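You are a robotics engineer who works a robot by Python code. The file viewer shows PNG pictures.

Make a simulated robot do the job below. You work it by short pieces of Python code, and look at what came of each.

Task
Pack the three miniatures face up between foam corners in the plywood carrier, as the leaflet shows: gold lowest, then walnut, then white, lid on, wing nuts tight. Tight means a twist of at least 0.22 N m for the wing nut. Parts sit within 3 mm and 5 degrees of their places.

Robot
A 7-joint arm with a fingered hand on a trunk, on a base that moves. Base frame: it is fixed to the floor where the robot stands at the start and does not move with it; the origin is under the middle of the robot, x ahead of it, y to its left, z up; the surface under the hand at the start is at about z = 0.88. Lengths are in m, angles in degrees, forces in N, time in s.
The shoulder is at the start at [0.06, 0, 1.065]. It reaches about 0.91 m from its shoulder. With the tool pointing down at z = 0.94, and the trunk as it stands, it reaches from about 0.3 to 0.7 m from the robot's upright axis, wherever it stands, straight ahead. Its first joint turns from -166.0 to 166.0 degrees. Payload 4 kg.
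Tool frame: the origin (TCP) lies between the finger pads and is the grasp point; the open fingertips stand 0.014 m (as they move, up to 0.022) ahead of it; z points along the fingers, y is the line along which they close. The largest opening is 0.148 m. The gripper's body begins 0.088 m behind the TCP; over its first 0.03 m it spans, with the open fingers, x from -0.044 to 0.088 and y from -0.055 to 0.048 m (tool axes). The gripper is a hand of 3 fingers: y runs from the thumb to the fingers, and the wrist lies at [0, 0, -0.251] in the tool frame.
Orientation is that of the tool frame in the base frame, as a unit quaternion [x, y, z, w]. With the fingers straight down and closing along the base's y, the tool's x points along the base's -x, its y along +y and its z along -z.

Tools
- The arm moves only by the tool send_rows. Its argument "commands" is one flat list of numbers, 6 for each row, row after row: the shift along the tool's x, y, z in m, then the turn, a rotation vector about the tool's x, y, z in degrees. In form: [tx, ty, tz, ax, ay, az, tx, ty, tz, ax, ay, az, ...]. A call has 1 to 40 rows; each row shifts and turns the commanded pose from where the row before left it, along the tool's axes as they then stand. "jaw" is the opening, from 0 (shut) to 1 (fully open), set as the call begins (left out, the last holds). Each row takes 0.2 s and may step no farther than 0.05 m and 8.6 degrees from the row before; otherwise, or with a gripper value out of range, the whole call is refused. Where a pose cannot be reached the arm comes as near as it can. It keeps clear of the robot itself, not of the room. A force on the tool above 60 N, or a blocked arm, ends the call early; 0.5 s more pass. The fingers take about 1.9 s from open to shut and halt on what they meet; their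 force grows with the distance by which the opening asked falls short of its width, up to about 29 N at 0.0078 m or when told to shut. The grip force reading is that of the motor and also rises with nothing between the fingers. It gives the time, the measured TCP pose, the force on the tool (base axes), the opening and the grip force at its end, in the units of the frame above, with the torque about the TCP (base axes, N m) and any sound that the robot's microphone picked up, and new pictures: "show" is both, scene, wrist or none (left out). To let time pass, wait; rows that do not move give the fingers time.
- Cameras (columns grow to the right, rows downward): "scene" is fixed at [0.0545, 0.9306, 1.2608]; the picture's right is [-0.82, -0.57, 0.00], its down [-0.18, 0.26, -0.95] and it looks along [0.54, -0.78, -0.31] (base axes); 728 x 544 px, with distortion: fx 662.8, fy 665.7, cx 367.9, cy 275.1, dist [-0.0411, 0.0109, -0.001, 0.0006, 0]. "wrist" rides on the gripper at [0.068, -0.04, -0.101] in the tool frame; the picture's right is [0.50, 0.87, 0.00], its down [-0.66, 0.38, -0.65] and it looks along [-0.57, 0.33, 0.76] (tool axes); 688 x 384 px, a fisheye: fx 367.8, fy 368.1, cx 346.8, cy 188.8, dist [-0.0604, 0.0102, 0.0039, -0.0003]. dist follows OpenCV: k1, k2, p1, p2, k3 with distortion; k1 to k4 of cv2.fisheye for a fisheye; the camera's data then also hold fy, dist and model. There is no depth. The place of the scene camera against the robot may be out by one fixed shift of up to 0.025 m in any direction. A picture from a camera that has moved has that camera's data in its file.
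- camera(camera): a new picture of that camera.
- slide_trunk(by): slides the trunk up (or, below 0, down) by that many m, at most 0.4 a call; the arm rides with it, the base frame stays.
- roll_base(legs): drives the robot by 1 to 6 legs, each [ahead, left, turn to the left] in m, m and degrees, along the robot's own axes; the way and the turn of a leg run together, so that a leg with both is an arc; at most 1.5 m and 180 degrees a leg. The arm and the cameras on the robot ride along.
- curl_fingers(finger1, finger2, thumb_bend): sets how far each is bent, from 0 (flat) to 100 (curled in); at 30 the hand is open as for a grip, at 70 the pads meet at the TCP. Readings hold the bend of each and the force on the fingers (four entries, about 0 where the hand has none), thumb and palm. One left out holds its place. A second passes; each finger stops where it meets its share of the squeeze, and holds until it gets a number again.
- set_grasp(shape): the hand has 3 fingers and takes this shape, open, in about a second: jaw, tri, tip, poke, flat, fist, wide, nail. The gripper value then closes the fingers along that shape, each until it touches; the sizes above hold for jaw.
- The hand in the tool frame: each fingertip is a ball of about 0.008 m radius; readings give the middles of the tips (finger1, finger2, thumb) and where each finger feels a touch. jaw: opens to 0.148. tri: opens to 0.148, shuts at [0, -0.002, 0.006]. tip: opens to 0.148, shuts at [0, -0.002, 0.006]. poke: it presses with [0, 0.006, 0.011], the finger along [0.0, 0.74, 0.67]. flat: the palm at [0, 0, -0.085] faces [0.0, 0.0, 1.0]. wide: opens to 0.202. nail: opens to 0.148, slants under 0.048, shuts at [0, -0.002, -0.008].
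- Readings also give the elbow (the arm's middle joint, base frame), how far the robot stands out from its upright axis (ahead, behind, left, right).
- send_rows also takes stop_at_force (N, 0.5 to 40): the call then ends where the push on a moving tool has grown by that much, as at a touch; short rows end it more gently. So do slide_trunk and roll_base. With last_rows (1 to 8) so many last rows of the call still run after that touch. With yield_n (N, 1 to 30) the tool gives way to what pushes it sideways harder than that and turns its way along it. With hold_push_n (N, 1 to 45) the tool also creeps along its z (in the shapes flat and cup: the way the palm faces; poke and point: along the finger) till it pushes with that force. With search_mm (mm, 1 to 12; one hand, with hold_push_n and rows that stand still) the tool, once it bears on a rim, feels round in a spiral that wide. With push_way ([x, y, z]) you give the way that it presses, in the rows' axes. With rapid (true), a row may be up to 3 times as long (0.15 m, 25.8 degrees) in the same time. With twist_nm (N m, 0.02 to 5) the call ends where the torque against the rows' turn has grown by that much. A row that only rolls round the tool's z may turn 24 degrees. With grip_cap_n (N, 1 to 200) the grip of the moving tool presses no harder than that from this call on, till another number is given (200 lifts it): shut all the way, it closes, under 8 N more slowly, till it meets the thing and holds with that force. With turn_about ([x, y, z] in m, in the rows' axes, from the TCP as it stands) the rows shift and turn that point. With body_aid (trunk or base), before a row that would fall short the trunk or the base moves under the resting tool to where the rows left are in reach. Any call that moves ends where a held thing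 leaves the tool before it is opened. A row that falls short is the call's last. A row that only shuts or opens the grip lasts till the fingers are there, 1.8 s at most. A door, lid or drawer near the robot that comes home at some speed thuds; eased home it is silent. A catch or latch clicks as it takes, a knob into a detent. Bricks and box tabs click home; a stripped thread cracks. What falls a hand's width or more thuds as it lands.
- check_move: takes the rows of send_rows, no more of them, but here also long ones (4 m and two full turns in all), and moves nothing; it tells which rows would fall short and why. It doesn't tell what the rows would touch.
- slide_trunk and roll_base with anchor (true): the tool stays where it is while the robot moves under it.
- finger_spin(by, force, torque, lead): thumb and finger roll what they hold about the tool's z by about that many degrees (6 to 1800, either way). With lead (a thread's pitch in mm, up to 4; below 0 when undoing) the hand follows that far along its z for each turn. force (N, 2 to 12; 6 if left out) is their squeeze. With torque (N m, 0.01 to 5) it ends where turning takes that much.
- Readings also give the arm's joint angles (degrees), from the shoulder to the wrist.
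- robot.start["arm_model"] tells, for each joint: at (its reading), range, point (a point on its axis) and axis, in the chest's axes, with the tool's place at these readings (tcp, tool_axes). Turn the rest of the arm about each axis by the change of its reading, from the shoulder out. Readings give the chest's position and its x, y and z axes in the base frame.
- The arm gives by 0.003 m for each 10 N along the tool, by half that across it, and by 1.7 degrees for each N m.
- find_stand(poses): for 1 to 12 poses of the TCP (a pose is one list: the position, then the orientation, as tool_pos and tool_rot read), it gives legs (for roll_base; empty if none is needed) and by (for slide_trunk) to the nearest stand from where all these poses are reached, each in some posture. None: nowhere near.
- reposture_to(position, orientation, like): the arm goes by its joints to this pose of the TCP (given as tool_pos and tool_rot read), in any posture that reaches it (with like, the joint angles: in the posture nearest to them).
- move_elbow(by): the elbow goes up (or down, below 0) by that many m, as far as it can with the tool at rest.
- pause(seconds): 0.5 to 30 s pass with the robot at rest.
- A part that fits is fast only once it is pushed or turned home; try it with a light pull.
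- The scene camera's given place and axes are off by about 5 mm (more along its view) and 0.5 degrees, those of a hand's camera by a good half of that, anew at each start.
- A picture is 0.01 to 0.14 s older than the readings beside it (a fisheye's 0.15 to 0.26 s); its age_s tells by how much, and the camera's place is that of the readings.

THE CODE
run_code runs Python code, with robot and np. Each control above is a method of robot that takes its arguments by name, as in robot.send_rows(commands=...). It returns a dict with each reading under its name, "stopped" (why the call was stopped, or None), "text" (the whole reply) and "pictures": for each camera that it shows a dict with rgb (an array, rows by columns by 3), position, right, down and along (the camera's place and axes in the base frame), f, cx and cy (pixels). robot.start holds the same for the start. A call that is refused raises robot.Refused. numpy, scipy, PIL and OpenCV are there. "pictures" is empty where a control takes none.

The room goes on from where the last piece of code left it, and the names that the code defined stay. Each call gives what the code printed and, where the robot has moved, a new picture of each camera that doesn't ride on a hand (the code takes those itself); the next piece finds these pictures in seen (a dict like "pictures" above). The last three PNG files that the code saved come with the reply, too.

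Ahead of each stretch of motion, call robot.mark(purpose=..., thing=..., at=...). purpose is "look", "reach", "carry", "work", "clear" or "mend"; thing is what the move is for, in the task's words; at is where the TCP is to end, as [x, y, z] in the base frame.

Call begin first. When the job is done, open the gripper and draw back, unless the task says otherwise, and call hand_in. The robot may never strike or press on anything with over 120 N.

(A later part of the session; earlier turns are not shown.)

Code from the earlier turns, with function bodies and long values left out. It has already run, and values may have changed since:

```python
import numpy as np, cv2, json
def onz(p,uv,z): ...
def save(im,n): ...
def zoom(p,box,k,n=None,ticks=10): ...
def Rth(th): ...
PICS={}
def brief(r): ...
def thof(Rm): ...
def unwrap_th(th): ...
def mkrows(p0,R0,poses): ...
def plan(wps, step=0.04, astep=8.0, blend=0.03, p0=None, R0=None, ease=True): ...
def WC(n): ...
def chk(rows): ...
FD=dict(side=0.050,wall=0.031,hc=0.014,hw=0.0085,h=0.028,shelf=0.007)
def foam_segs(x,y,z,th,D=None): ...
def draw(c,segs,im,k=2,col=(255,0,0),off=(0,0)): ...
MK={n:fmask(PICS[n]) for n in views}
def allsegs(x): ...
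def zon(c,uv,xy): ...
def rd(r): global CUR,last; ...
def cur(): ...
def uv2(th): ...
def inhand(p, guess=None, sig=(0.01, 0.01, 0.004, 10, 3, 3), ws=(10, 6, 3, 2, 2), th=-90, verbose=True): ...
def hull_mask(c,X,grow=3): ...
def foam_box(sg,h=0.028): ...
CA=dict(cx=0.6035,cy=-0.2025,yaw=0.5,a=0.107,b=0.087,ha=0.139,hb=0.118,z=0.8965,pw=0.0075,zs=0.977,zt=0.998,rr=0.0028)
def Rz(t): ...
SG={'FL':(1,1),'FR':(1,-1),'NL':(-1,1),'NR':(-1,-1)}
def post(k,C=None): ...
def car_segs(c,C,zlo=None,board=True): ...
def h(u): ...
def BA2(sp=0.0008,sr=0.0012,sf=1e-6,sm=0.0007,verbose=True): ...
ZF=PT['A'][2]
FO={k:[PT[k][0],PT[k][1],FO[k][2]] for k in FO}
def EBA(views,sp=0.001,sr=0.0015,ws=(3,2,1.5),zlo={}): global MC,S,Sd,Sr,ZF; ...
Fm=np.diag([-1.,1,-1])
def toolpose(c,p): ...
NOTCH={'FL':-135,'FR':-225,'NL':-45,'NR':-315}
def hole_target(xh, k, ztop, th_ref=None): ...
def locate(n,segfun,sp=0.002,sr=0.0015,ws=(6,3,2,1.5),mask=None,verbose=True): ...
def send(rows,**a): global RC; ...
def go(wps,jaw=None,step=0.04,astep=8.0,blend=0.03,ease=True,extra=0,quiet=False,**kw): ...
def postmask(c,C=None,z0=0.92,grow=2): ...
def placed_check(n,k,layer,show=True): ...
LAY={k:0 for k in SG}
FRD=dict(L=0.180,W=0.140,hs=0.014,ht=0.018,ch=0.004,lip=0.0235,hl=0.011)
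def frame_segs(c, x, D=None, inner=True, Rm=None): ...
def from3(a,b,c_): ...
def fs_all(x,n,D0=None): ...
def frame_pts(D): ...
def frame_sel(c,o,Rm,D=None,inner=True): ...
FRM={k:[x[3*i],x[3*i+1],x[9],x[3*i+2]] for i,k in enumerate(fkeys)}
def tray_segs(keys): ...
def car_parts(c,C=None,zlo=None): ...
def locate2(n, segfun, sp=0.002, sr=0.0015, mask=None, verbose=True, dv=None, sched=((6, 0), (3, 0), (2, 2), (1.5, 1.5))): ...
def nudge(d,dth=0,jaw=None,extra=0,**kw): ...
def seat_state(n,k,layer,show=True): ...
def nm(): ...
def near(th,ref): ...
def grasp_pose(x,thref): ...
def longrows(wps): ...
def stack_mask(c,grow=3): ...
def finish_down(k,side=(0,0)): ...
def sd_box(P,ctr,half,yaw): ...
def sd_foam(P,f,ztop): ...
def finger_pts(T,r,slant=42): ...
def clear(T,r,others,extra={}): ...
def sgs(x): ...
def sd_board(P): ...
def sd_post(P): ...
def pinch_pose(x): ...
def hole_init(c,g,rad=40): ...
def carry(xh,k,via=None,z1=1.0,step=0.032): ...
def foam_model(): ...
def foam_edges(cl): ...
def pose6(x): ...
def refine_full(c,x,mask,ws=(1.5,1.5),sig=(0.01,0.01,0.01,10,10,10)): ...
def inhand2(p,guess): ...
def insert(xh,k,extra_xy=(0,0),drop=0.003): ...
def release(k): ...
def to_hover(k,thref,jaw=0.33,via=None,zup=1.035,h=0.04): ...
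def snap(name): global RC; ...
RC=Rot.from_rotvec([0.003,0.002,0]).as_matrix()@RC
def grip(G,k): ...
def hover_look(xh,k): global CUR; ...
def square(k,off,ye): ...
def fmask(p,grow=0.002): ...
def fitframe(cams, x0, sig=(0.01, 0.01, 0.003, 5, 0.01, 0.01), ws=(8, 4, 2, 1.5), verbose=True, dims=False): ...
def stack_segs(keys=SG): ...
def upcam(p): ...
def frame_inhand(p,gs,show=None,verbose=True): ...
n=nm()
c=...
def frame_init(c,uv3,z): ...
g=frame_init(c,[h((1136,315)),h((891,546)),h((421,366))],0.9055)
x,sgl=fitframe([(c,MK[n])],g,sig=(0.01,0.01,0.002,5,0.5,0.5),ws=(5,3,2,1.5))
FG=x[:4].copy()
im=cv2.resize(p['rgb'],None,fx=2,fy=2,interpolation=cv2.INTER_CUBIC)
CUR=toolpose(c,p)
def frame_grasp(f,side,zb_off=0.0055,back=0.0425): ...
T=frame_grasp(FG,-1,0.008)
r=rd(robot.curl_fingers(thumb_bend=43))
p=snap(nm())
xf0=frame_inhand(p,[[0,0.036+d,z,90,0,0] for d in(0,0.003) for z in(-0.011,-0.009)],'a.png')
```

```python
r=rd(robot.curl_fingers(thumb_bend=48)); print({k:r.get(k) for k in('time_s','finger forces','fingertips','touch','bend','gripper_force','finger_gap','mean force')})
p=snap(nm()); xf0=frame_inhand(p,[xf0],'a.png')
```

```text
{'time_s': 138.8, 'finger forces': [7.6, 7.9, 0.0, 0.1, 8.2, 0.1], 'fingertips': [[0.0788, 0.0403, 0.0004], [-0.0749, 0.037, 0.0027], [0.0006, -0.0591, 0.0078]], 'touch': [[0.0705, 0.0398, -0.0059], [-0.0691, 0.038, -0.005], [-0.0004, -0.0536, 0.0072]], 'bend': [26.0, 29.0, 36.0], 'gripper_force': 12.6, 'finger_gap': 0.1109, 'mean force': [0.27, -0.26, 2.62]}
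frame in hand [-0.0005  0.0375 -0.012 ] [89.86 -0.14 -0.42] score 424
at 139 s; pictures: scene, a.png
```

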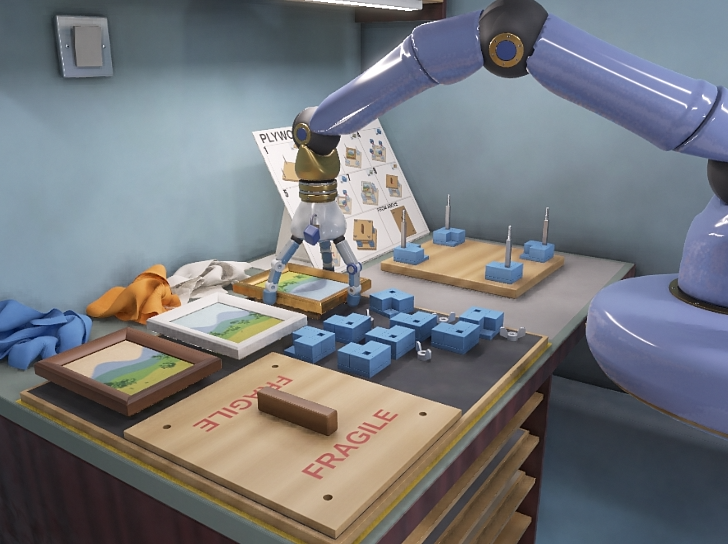

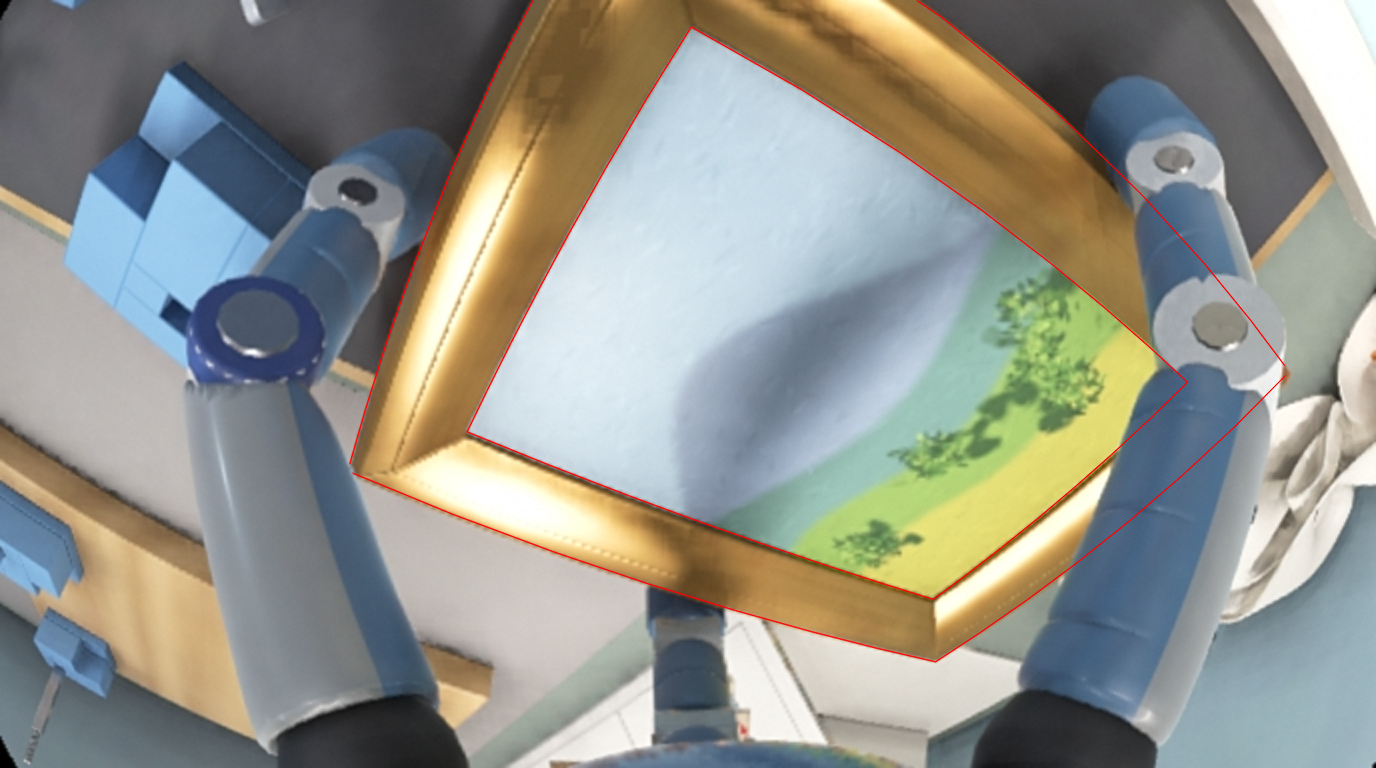

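```python
def fb(r): print({k:r.get(k) for k in('time_s','stopped','finger forces','fingertips','touch','gripper_force','mean force','shape')})
robot.mark(purpose='carry',thing='gold miniature',at=[0.64,-0.205,0.914])
r=send(list(RC.T@np.array([0,0,0.003]))+[0,0,0]+list(RC.T@np.array([0,0,0.004]))+[0,0,0]+[0]*30,grip_cap_n=200); fb(r)
p=snap(nm()); xf=frame_inhand(p,[xf0,xf0+[0,0.003,-0.002,0,0,0]],'a.png')
```

```text
{'time_s': 140.3, 'stopped': None, 'finger forces': [7.2, 7.5, 0.1, 0.0, 4.7, 0.0], 'fingertips': [[0.0786, 0.0398, 0.0021], [-0.075, 0.0387, 0.0044], [-0.0003, -0.0576, 0.0068]], 'touch': [[0.0721, 0.0395, -0.0054], [-0.0685, 0.0381, -0.0039], [-0.0005, -0.0522, 0.0072]], 'gripper_force': 9.4, 'mean force': [-0.32, -0.06, -1.93], 'shape': 'fingers'}
frame in hand [-0.0006  0.0399 -0.0131] [89.86 -1.11 -0.47] score 437
at 140 s; pictures: scene, a.png
```

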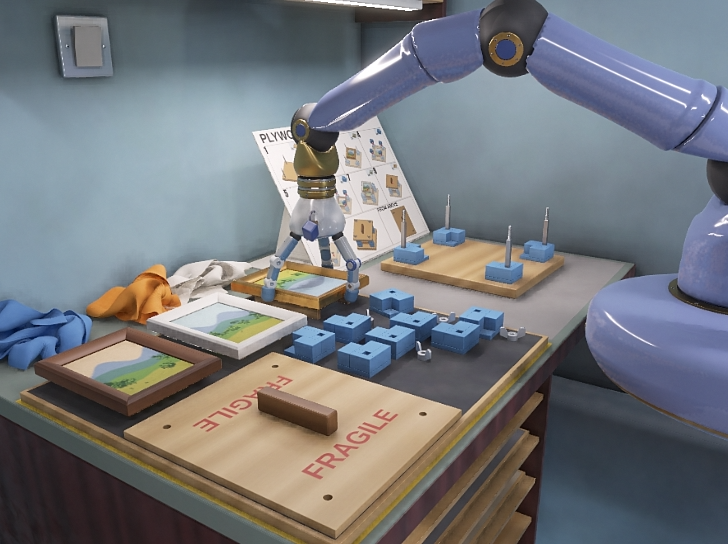

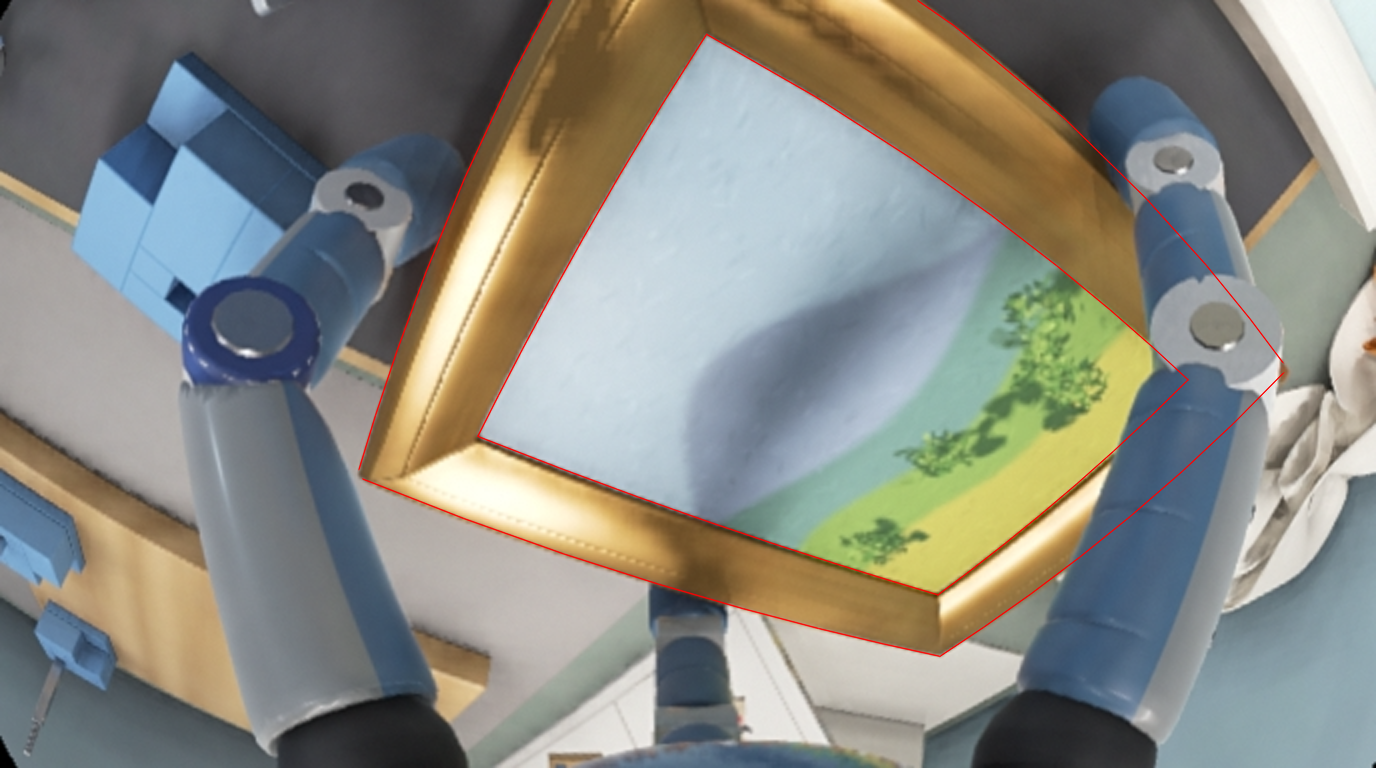

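```python
import inspect
p=snap('wrist') if False else None
```

```text
at 140 s; pictures: none, as the robot has not moved
```

```python
n=nm(); p=snap(n); print(n)
xf2=frame_inhand(p,[xf],show='a.png')
sc=robot.camera(camera='scene')['pictures']['scene']; save(cv2.resize(sc['rgb'],None,fx=2,fy=2,interpolation=cv2.INTER_CUBIC),'b.png')
print(FRD, FRM, FD)
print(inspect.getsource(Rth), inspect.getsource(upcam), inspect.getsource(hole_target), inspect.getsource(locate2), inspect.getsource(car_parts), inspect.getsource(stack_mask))
```

```text
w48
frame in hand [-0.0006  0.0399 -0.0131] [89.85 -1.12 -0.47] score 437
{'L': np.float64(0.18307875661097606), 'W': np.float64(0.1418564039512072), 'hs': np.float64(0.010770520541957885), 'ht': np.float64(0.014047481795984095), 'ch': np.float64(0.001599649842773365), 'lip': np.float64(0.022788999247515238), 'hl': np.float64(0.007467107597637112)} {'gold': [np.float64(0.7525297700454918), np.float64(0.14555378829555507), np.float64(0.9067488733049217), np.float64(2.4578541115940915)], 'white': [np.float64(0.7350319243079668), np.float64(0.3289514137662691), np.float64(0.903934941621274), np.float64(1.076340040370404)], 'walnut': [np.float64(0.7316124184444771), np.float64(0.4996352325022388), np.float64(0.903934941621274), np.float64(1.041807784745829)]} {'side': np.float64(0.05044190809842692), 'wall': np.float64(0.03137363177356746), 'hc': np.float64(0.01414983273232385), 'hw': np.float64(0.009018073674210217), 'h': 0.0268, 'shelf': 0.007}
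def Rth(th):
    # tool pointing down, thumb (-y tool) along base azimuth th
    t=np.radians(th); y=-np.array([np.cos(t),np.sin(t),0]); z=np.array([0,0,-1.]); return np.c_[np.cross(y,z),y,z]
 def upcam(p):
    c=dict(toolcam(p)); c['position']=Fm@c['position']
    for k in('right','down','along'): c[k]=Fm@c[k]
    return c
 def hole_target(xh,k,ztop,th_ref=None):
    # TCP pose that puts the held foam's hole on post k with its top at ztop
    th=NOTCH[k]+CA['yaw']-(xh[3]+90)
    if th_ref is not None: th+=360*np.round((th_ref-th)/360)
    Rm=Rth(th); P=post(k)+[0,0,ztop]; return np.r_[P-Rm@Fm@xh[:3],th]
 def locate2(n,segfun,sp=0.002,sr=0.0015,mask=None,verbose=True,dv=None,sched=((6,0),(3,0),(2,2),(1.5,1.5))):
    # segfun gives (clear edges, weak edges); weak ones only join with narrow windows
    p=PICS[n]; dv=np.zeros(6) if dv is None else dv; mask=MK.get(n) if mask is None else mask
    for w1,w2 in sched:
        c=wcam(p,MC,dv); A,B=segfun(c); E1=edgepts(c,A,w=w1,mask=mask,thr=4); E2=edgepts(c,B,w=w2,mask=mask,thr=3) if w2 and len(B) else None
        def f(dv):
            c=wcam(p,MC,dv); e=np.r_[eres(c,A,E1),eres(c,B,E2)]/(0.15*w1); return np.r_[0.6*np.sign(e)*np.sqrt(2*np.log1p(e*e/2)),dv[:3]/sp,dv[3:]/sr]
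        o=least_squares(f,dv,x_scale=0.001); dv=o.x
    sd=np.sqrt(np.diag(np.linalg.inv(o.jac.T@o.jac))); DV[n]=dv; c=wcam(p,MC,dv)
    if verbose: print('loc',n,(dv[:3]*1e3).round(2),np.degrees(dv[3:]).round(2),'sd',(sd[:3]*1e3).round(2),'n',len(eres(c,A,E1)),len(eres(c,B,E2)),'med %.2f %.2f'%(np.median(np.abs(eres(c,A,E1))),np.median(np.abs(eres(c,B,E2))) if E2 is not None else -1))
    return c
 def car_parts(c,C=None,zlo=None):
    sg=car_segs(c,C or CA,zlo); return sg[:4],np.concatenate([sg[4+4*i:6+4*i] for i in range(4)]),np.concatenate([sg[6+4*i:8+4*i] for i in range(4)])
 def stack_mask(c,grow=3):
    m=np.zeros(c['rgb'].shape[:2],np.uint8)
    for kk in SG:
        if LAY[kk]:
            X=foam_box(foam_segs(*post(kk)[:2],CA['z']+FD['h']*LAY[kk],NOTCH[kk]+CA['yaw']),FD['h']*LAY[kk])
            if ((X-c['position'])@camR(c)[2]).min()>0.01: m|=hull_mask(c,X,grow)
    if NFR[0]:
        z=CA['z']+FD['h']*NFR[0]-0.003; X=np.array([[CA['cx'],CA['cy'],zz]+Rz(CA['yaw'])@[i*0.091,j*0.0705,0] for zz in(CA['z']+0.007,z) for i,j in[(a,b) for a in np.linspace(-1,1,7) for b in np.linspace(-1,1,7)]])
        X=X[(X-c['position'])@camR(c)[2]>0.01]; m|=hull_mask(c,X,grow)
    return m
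at 140 s; pictures: a.png, b.png
```

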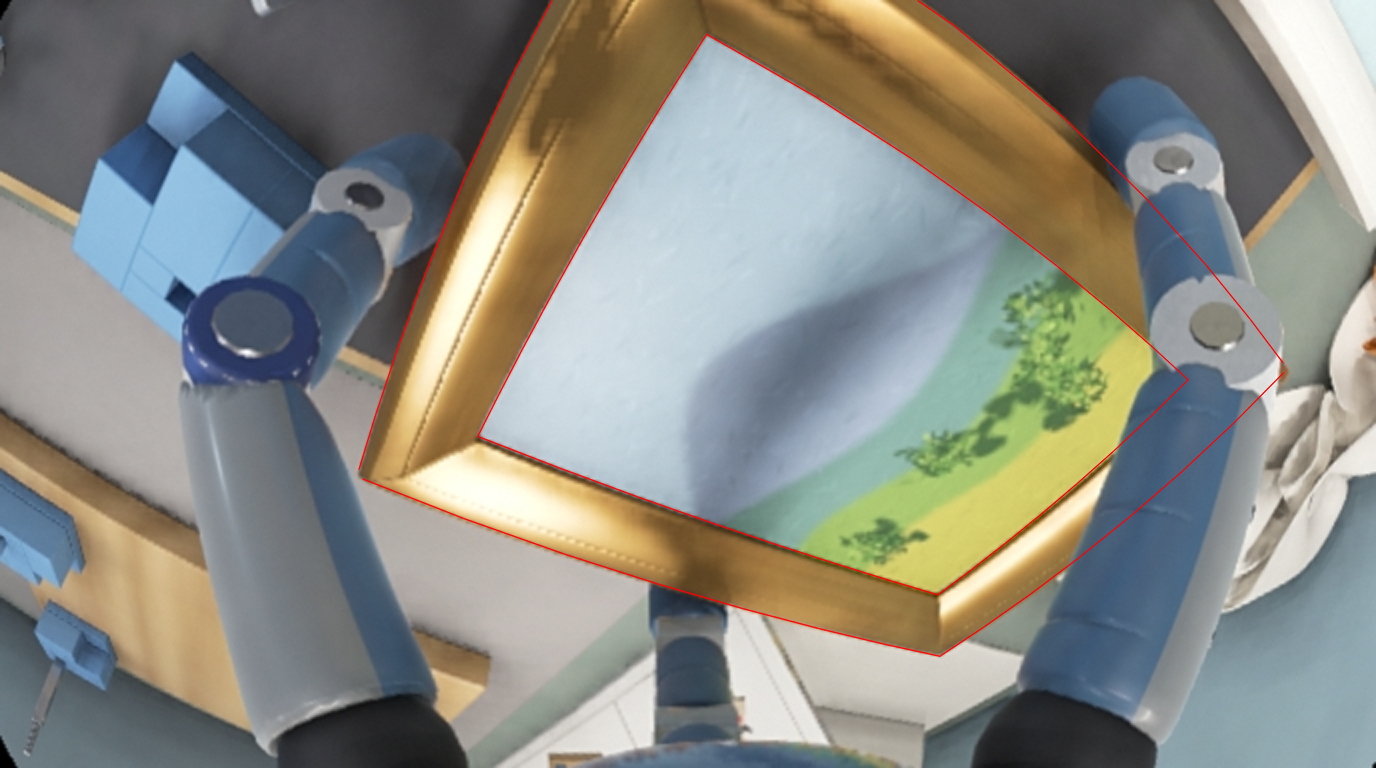

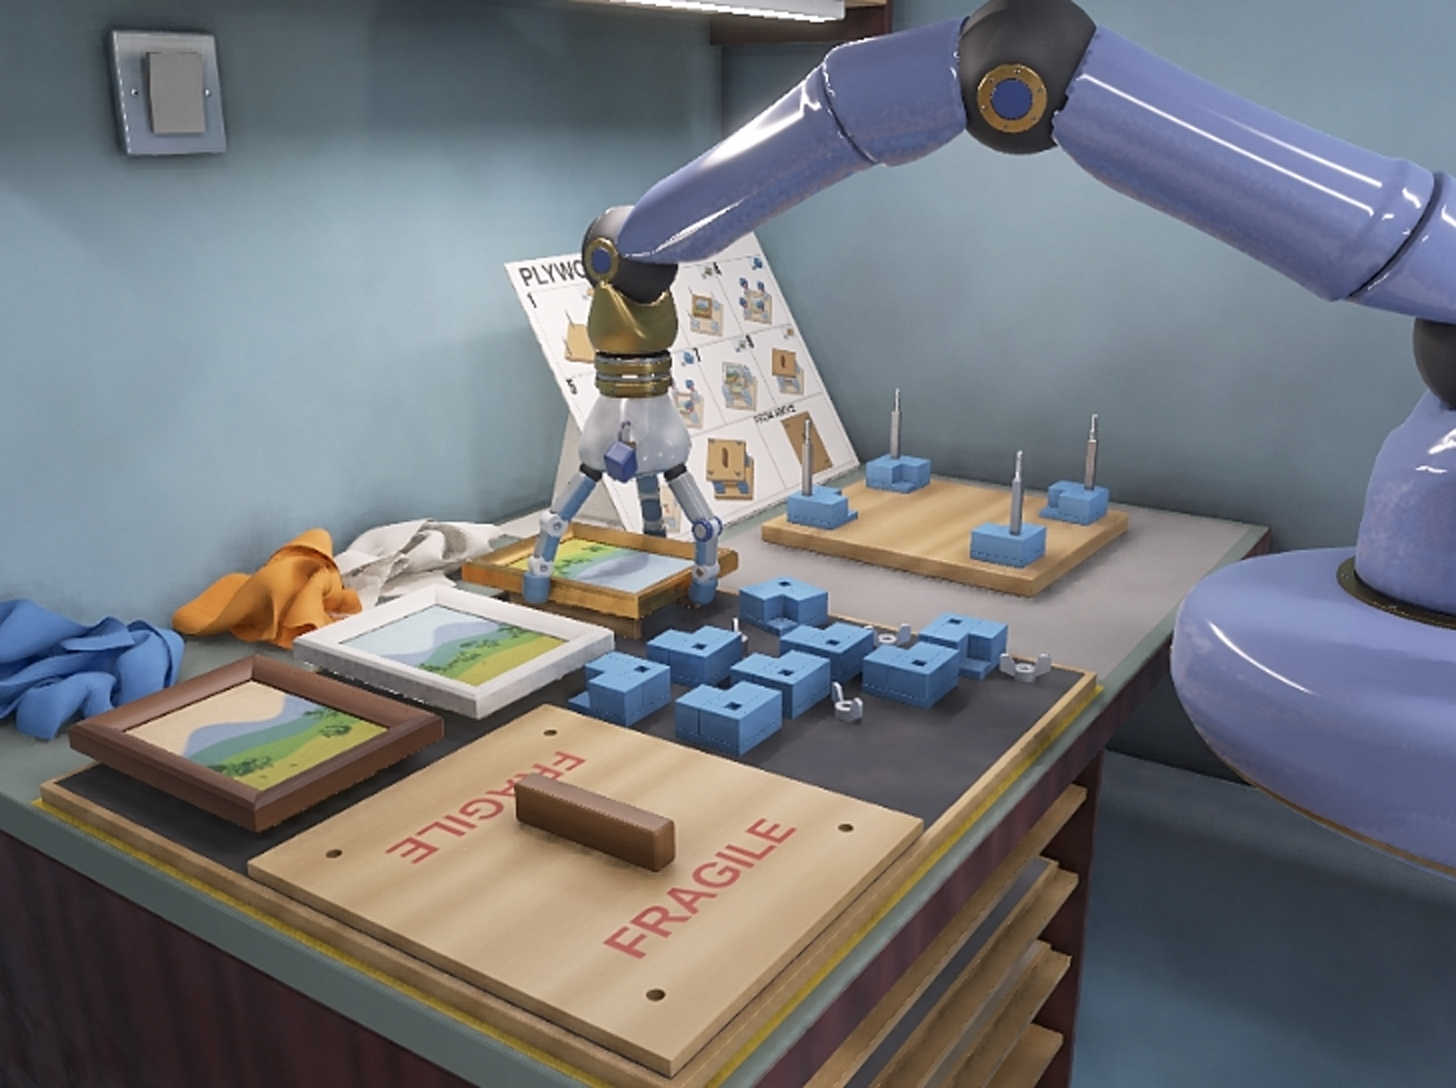

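```python
robot.mark(purpose='carry',thing='gold miniature',at=[0.6466,-0.205,0.915])
r=rd(robot.curl_fingers(finger1=38,finger2=41)); fb(r); print(r['bend'],r['tool_pos'])
n=nm(); p=snap(n); xf=frame_inhand(p,[xf2],show='a.png')
```

```text
{'time_s': 141.2, 'stopped': None, 'finger forces': [9.1, 8.3, 0.0, 0.1, 4.5, 0.0], 'fingertips': [[0.0775, 0.0412, 0.0009], [-0.0751, 0.0402, 0.0036], [0.0003, -0.0569, 0.0056]], 'touch': [[0.0709, 0.0409, -0.005], [-0.0689, 0.0392, -0.0053], [-0.0009, -0.0501, 0.0063]], 'gripper_force': 11.4, 'mean force': [-0.23, 0.11, -1.81], 'shape': 'fingers'}
[26.0, 28.0, 38.0] [0.7109, 0.1426, 0.9227]
frame in hand [ 0.0001  0.0416 -0.0121] [89.7  -1.11 -0.85] score 460
at 141 s; pictures: scene, a.png
```

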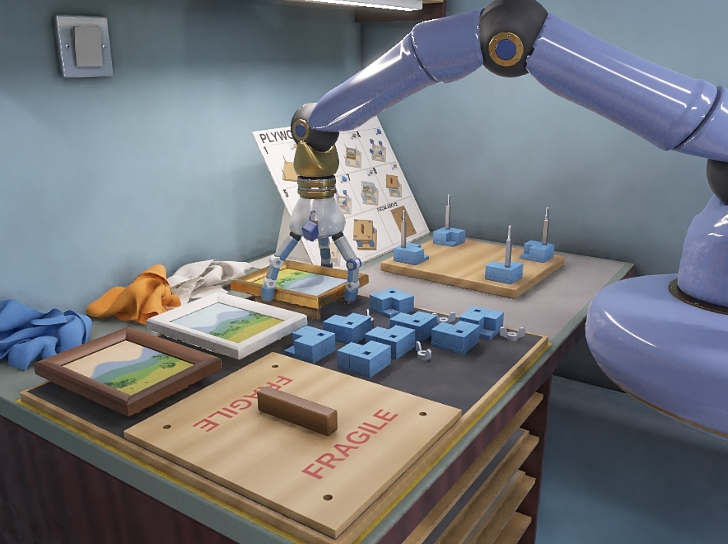

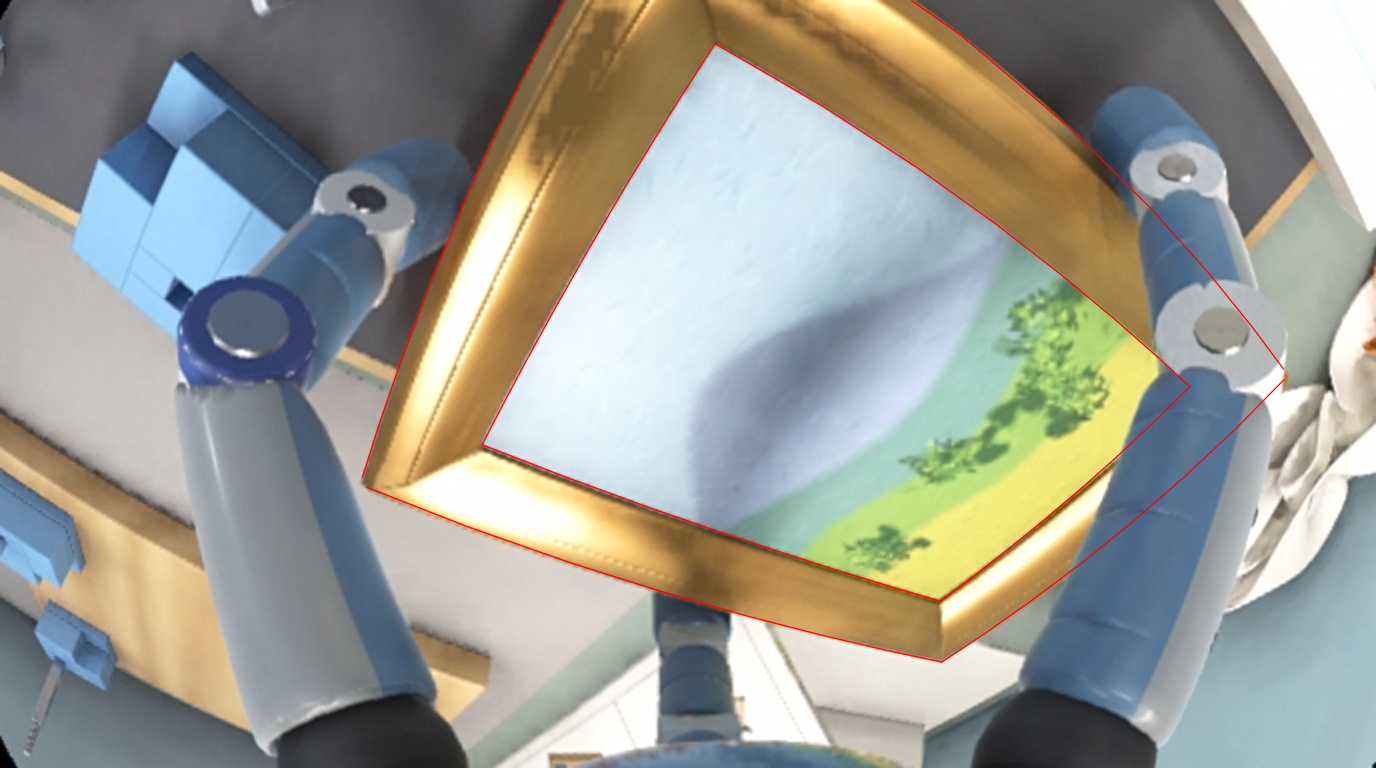

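```python
def go_obj(wps,off,step=0.03,astep=7.0,blend=0.03,extra=0,dry=False,**kw):
    # waypoints are for a point that rides with the tool (off, upright tool frame)
    o=Fm@np.array(off[:3]); p0=cur()[0]; _,_,poses=plan(wps,step,astep,blend,p0=p0+RC@o,R0=RC)
    poses=[(p-R@o,R) for p,R in poses]; rows=mkrows(p0,RC,poses)+[0.0]*6*extra
    ok,t=chk(rows[:240])
    if dry: print(len(rows)//6,t); return poses
    if not ok: raise RuntimeError(t)
    for i in range(0,len(rows),240):
        r=send(rows[i:i+240],**kw)
        if r['stopped']: break
    brief(r); return r
c0=cur()[0]+RC@Fm@xf[:3]; th0=unwrap_th(thof(RC)); print(c0,th0)
thT=CA['yaw']-(xf[3]-90)-360; print(thT)
cT=np.array([CA['cx'],CA['cy'],CA['z']+FD['h']+0.006])
def mid(f,z,g=None): return (c0[0]+f*(cT[0]-c0[0]),c0[1]+f*(cT[1]-c0[1]),z,th0+(f if g is None else g)*(thT-th0))
W=[mid(0,0.955),mid(0.3,1.02),mid(1,1.02),mid(1,cT[2])]
ps=go_obj(W,xf,step=0.03,astep=7.5,blend=0.018,extra=3,dry=True)
for p_,R_ in ps: print((p_+R_@Fm@xf[:3]).round(3),round(thof(R_),1))
```

```text
[0.75171825 0.14404957 0.91047872] -177.66124964111665
-360.2210560061629
33 every row is in reach
fingertips at the last pose, as now bent (base frame): [[0.605, -0.282, 0.938], [0.606, -0.13, 0.936], [0.703, -0.205, 0.933]]
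[0.752 0.144 0.928] -177.7
[0.749 0.139 0.956] 179.5
[0.744 0.125 0.967] 172.2
[0.738 0.111 0.976] 164.9
[0.732 0.097 0.984] 157.6
[0.726 0.083 0.993] 150.3
[0.72  0.069 1.002] 143.0
[0.714 0.055 1.01 ] 135.7
[0.708 0.041 1.017] 128.4
[0.702 0.027 1.02 ] 121.1
[0.696 0.013 1.02 ] 113.8
[ 6.90e-01 -1.00e-03  1.02e+00] 106.5
[ 0.684 -0.015  1.02 ] 99.2
[ 0.679 -0.029  1.02 ] 91.9
[ 0.673 -0.043  1.02 ] 84.6
[ 0.667 -0.057  1.02 ] 77.3
[ 0.661 -0.071  1.02 ] 70.0
[ 0.655 -0.085  1.02 ] 62.7
[ 0.649 -0.099  1.02 ] 55.4
[ 0.643 -0.113  1.02 ] 48.1
[ 0.637 -0.127  1.02 ] 40.8
[ 0.631 -0.141  1.02 ] 33.5
[ 0.625 -0.155  1.02 ] 26.2
[ 0.62  -0.168  1.02 ] 18.9
[ 0.614 -0.182  1.02 ] 11.6
[ 0.608 -0.196  1.019] 4.3
[ 0.604 -0.205  0.997] -0.2
[ 0.604 -0.205  0.968] -0.2
[ 0.604 -0.205  0.939] -0.2
[ 0.604 -0.205  0.927] -0.2
at 141 s; pictures: scene
```

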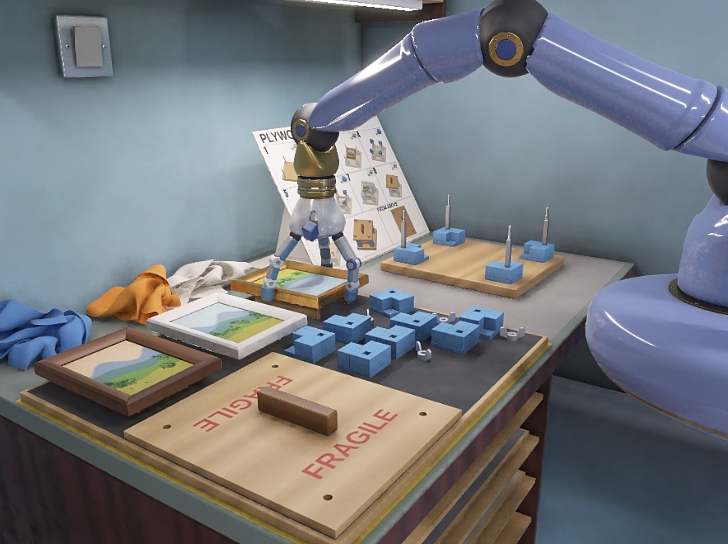

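```python
robot.mark(purpose='carry',thing='gold miniature',at=[0.6457,-0.2054,0.914])
W=[mid(0,0.955),mid(0.3,1.022),mid(1,1.015)]
r=go_obj(W,xf,step=0.03,astep=7.5,blend=0.018,extra=2); fb(r)
n=nm(); p=snap(n); xf1=frame_inhand(p,[xf],show='a.png'); print(n)
```

```text
t 147.1 stop None pos [0.6452, -0.2076, 1.0258] th -0.16 z [ 0.0014  0.0014 -1.    ] F [0.6, -0.9, -2.3] T [-0.03, -0.07, 0.0] gap 0.1088 gf 10.1
{'time_s': 147.1, 'stopped': None, 'finger forces': [8.4, 8.1, 0.1, 0.1, 3.5, 0.1], 'fingertips': [[0.0775, 0.0412, 0.0009], [-0.0751, 0.0402, 0.0036], [0.0, -0.0567, 0.0048]], 'touch': [[0.0708, 0.0408, -0.004], [-0.0685, 0.0401, -0.0035], [0.0, -0.0494, 0.0052]], 'gripper_force': 10.1, 'mean force': [-0.05, -0.16, -1.81], 'shape': 'fingers'}
frame in hand [ 0.0001  0.0426 -0.0132] [89.82 -2.35 -1.  ] score 479
w50
at 147 s; pictures: scene, a.png
```

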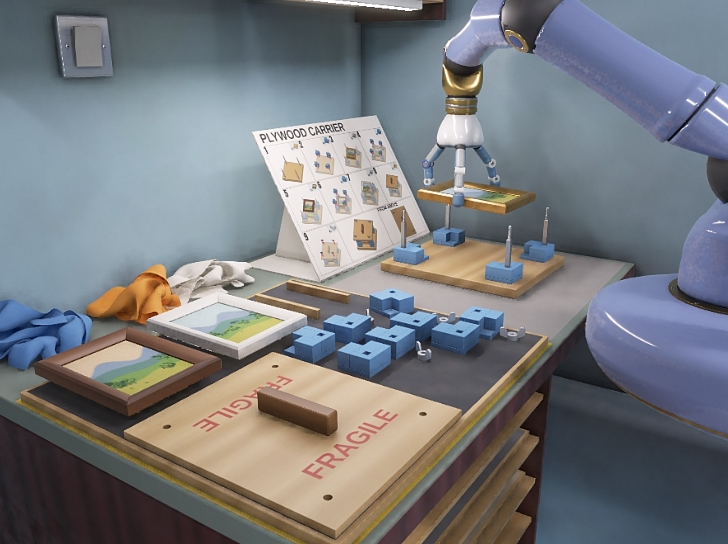

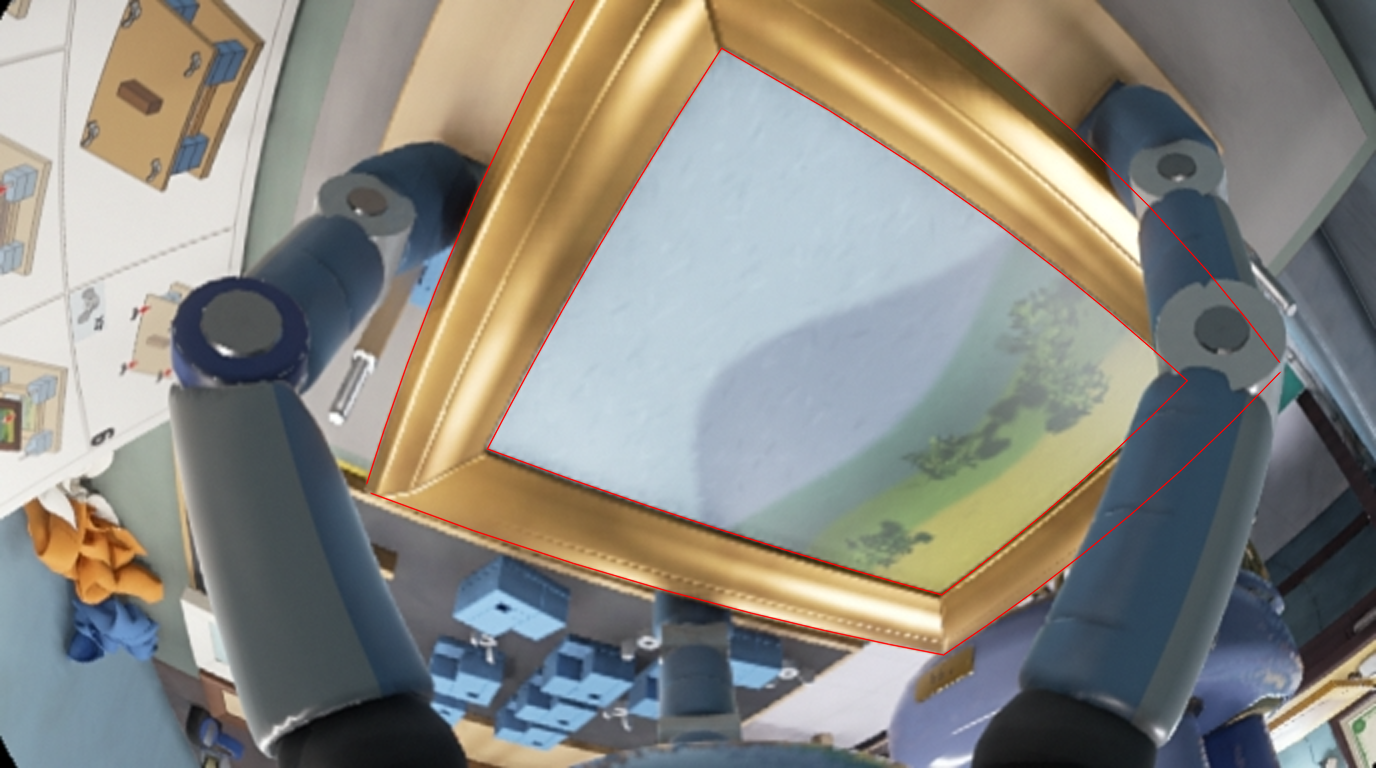

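```python
xf=xf1; thT=CA['yaw']-(xf[3]-90)-360
r=go_obj([(CA['cx'],CA['cy'],CA['z']+FD['h']+0.009,thT)],xf,step=0.025,extra=2); fb(r)
n=nm(); p=snap(n); xf=frame_inhand(p,[xf],show='a.png'); print(n)
c=WC(n); im=cv2.resize(p['rgb'],None,fx=2,fy=2,interpolation=cv2.INTER_CUBIC)
draw(c,car_segs(c,CA),im,col=(0,160,0))
for k in SG: draw(c,foam_segs(*post(k)[:2],CA['z']+FD['h']*LAY[k],NOTCH[k]+CA['yaw']),im)
save(im,'b.png')
```

```text
t 148.6 stop None pos [0.6494, -0.2032, 0.9438] th -0.16 z [ 0.0028 -0.     -1.    ] F [0.7, 0.2, -2.1] T [-0.01, -0.07, 0.0] gap 0.109 gf 10.1
{'time_s': 148.6, 'stopped': None, 'finger forces': [8.4, 7.9, 0.1, 0.1, 3.6, 0.1], 'fingertips': [[0.0775, 0.0412, 0.0009], [-0.0751, 0.0402, 0.0036], [0.0, -0.0567, 0.0048]], 'touch': [[0.071, 0.0409, -0.0044], [-0.069, 0.0406, -0.0039], [-0.0003, -0.0503, 0.0047]], 'gripper_force': 10.1, 'mean force': [0.3, -0.05, -2.34], 'shape': 'fingers'}
frame in hand [ 0.0001  0.0425 -0.0132] [89.74 -2.57 -0.87] score 448
w51
at 149 s; pictures: scene, a.png, b.png
```

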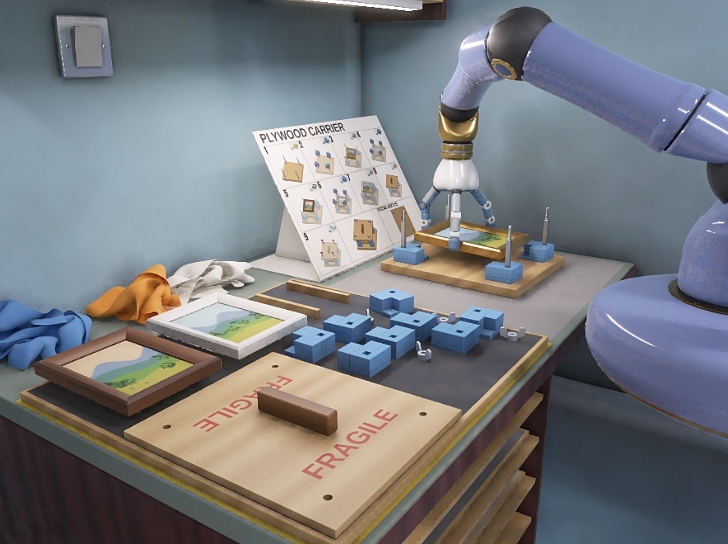

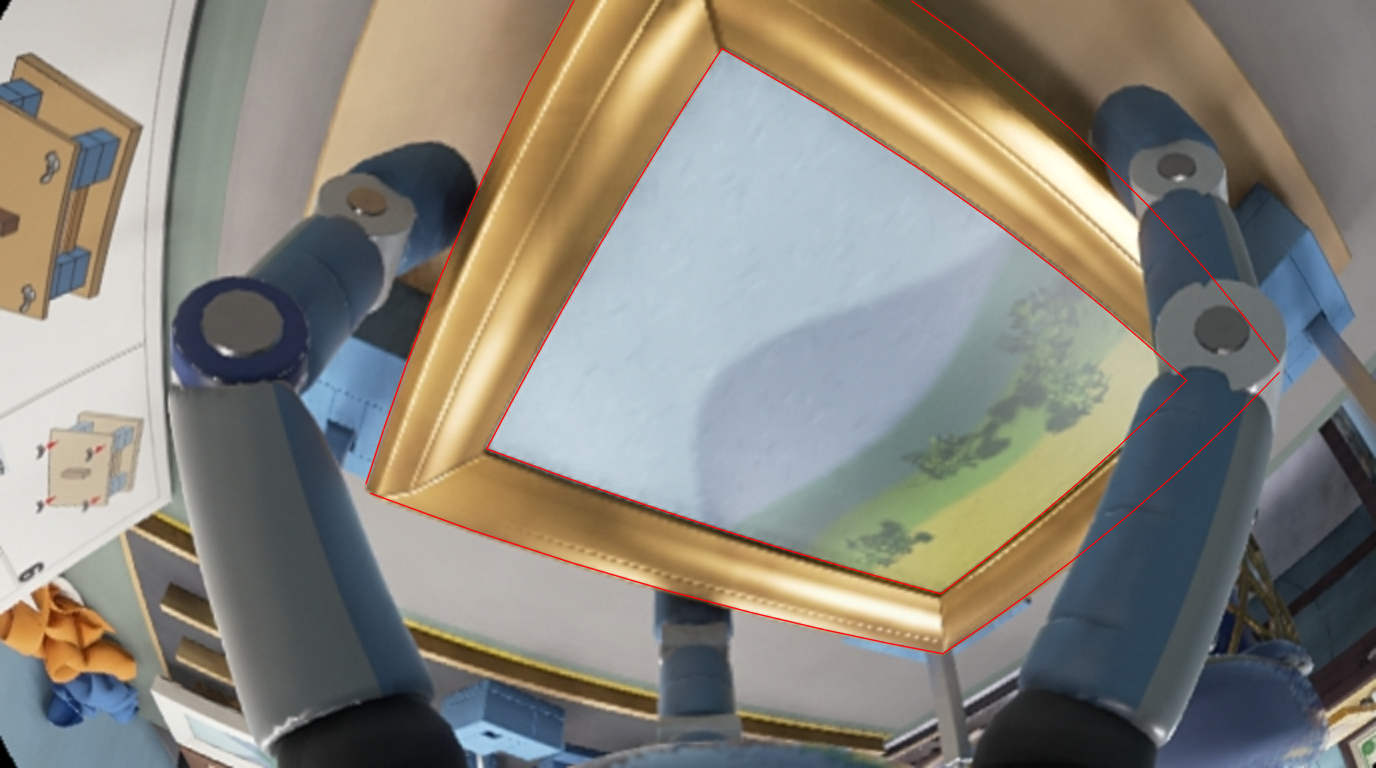

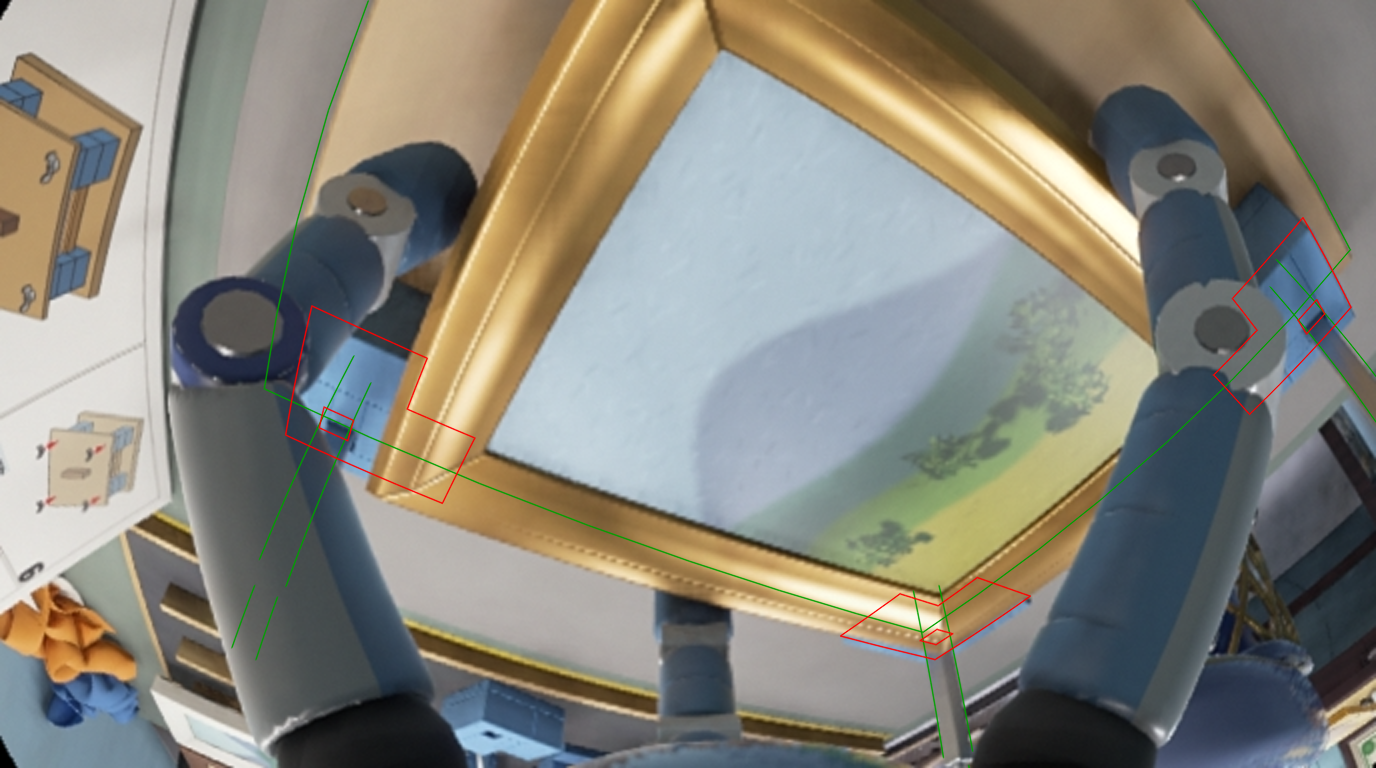

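```python
n=nm(); p=snap(n); xf=frame_inhand(p,[xf]); print(n,p['p'],p.get('age_s'), last['tool_pos'])
c=WC(n); im=cv2.resize(p['rgb'],None,fx=2,fy=2,interpolation=cv2.INTER_CUBIC)
draw(c,car_segs(c,CA),im,col=(0,160,0))
for k in SG: draw(c,foam_segs(*post(k)[:2],CA['z']+FD['h']*LAY[k],NOTCH[k]+CA['yaw']),im)
save(im,'b.png')
```

```text
frame in hand [ 0.0001  0.0425 -0.0133] [89.73 -2.58 -0.89] score 443
w52 [ 0.64990139 -0.20361927  0.94370871] 0.214 [0.6494, -0.2032, 0.9438]
at 149 s; pictures: b.png
```

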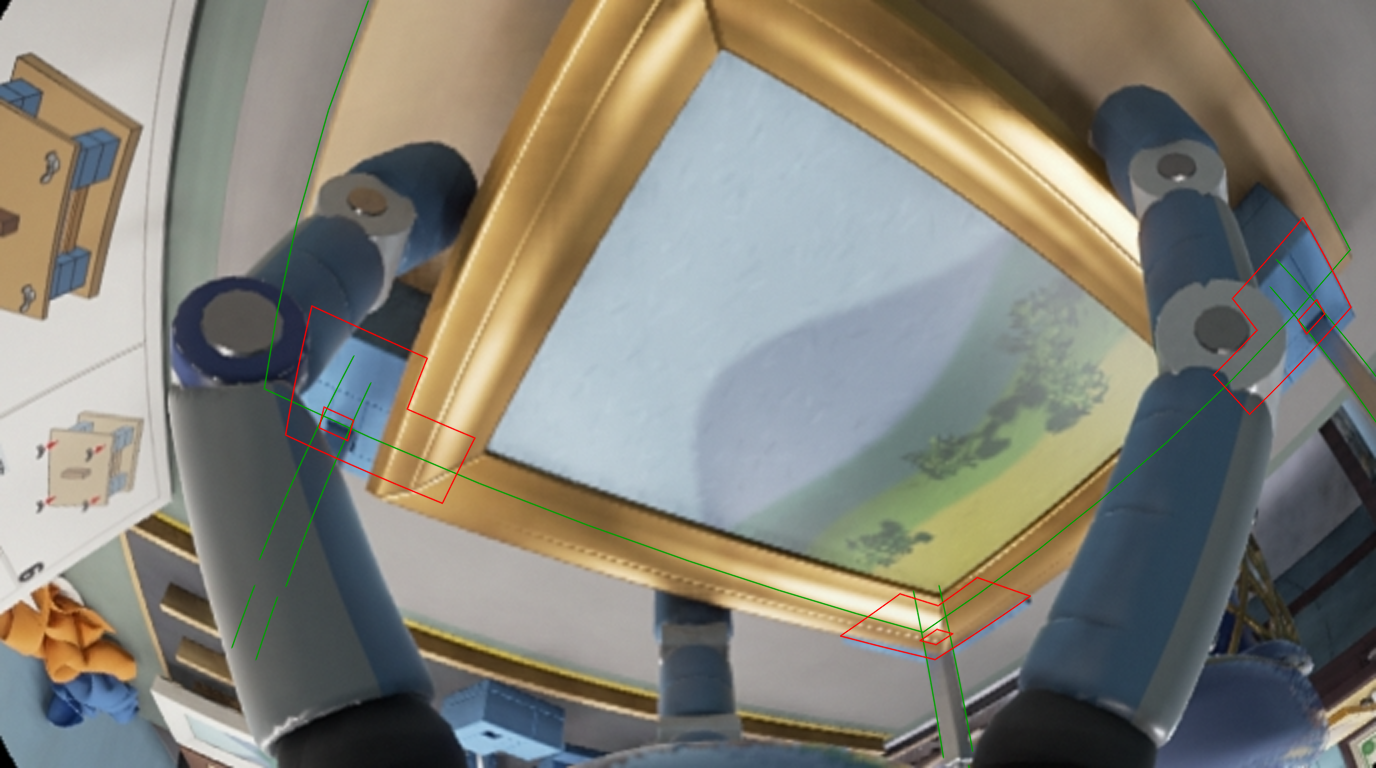

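```python
def frame_mask(p,xf,grow=3):
    c=upcam(p); P=frame_pts(FRD)[:12]@pose6(xf).T+xf[:3]
    X=np.concatenate([np.linspace(P[4*l+i],P[4*l+(i+1)%4],15) for l in range(3) for i in range(4)])
    return hull_mask(c,X,grow)
def pocket_parts(c):
    b,ps,rods=car_parts(c,zlo={kk:CA['z']+FD['h']*LAY[kk] for kk in SG})
    return np.concatenate([b,stack_segs()]),np.concatenate([ps,rods])
def show_fit(n,c,file='a.png',sgs=None):
    p=PICS[n]; im=p['rgb'].copy(); im[MK[n]>0]=(im[MK[n]>0]*0.55).astype(np.uint8); im=cv2.resize(im,None,fx=2,fy=2,interpolation=cv2.INTER_CUBIC)
    draw(c,car_segs(c,CA,{kk:CA['z']+FD['h']*LAY[kk] for kk in SG}),im,col=(0,200,0)); draw(c,stack_segs() if sgs is None else sgs,im); save(im,file)
MK[n]=fmask(p)|frame_mask(p,xf)
c=locate2(n,pocket_parts,sp=0.003,sr=0.004,sched=((8,0),(4,0),(3,3),(2,2),(1.5,1.5)))
show_fit(n,c)
tp,tR=toolpose(c,p); print(tp,tR[:,2],thof(tR))
```

```text
loc w52 [ 2.77 -2.72 -1.58] [ 0.24 -0.05  0.06] sd [0.18 0.24 0.15] n 191 42 med 0.14 0.16
[ 0.65269679 -0.20595147  0.94238256] [-1.52666275e-04  3.69151474e-03 -9.99993175e-01] 0.07538694153479292
at 149 s; pictures: a.png
```

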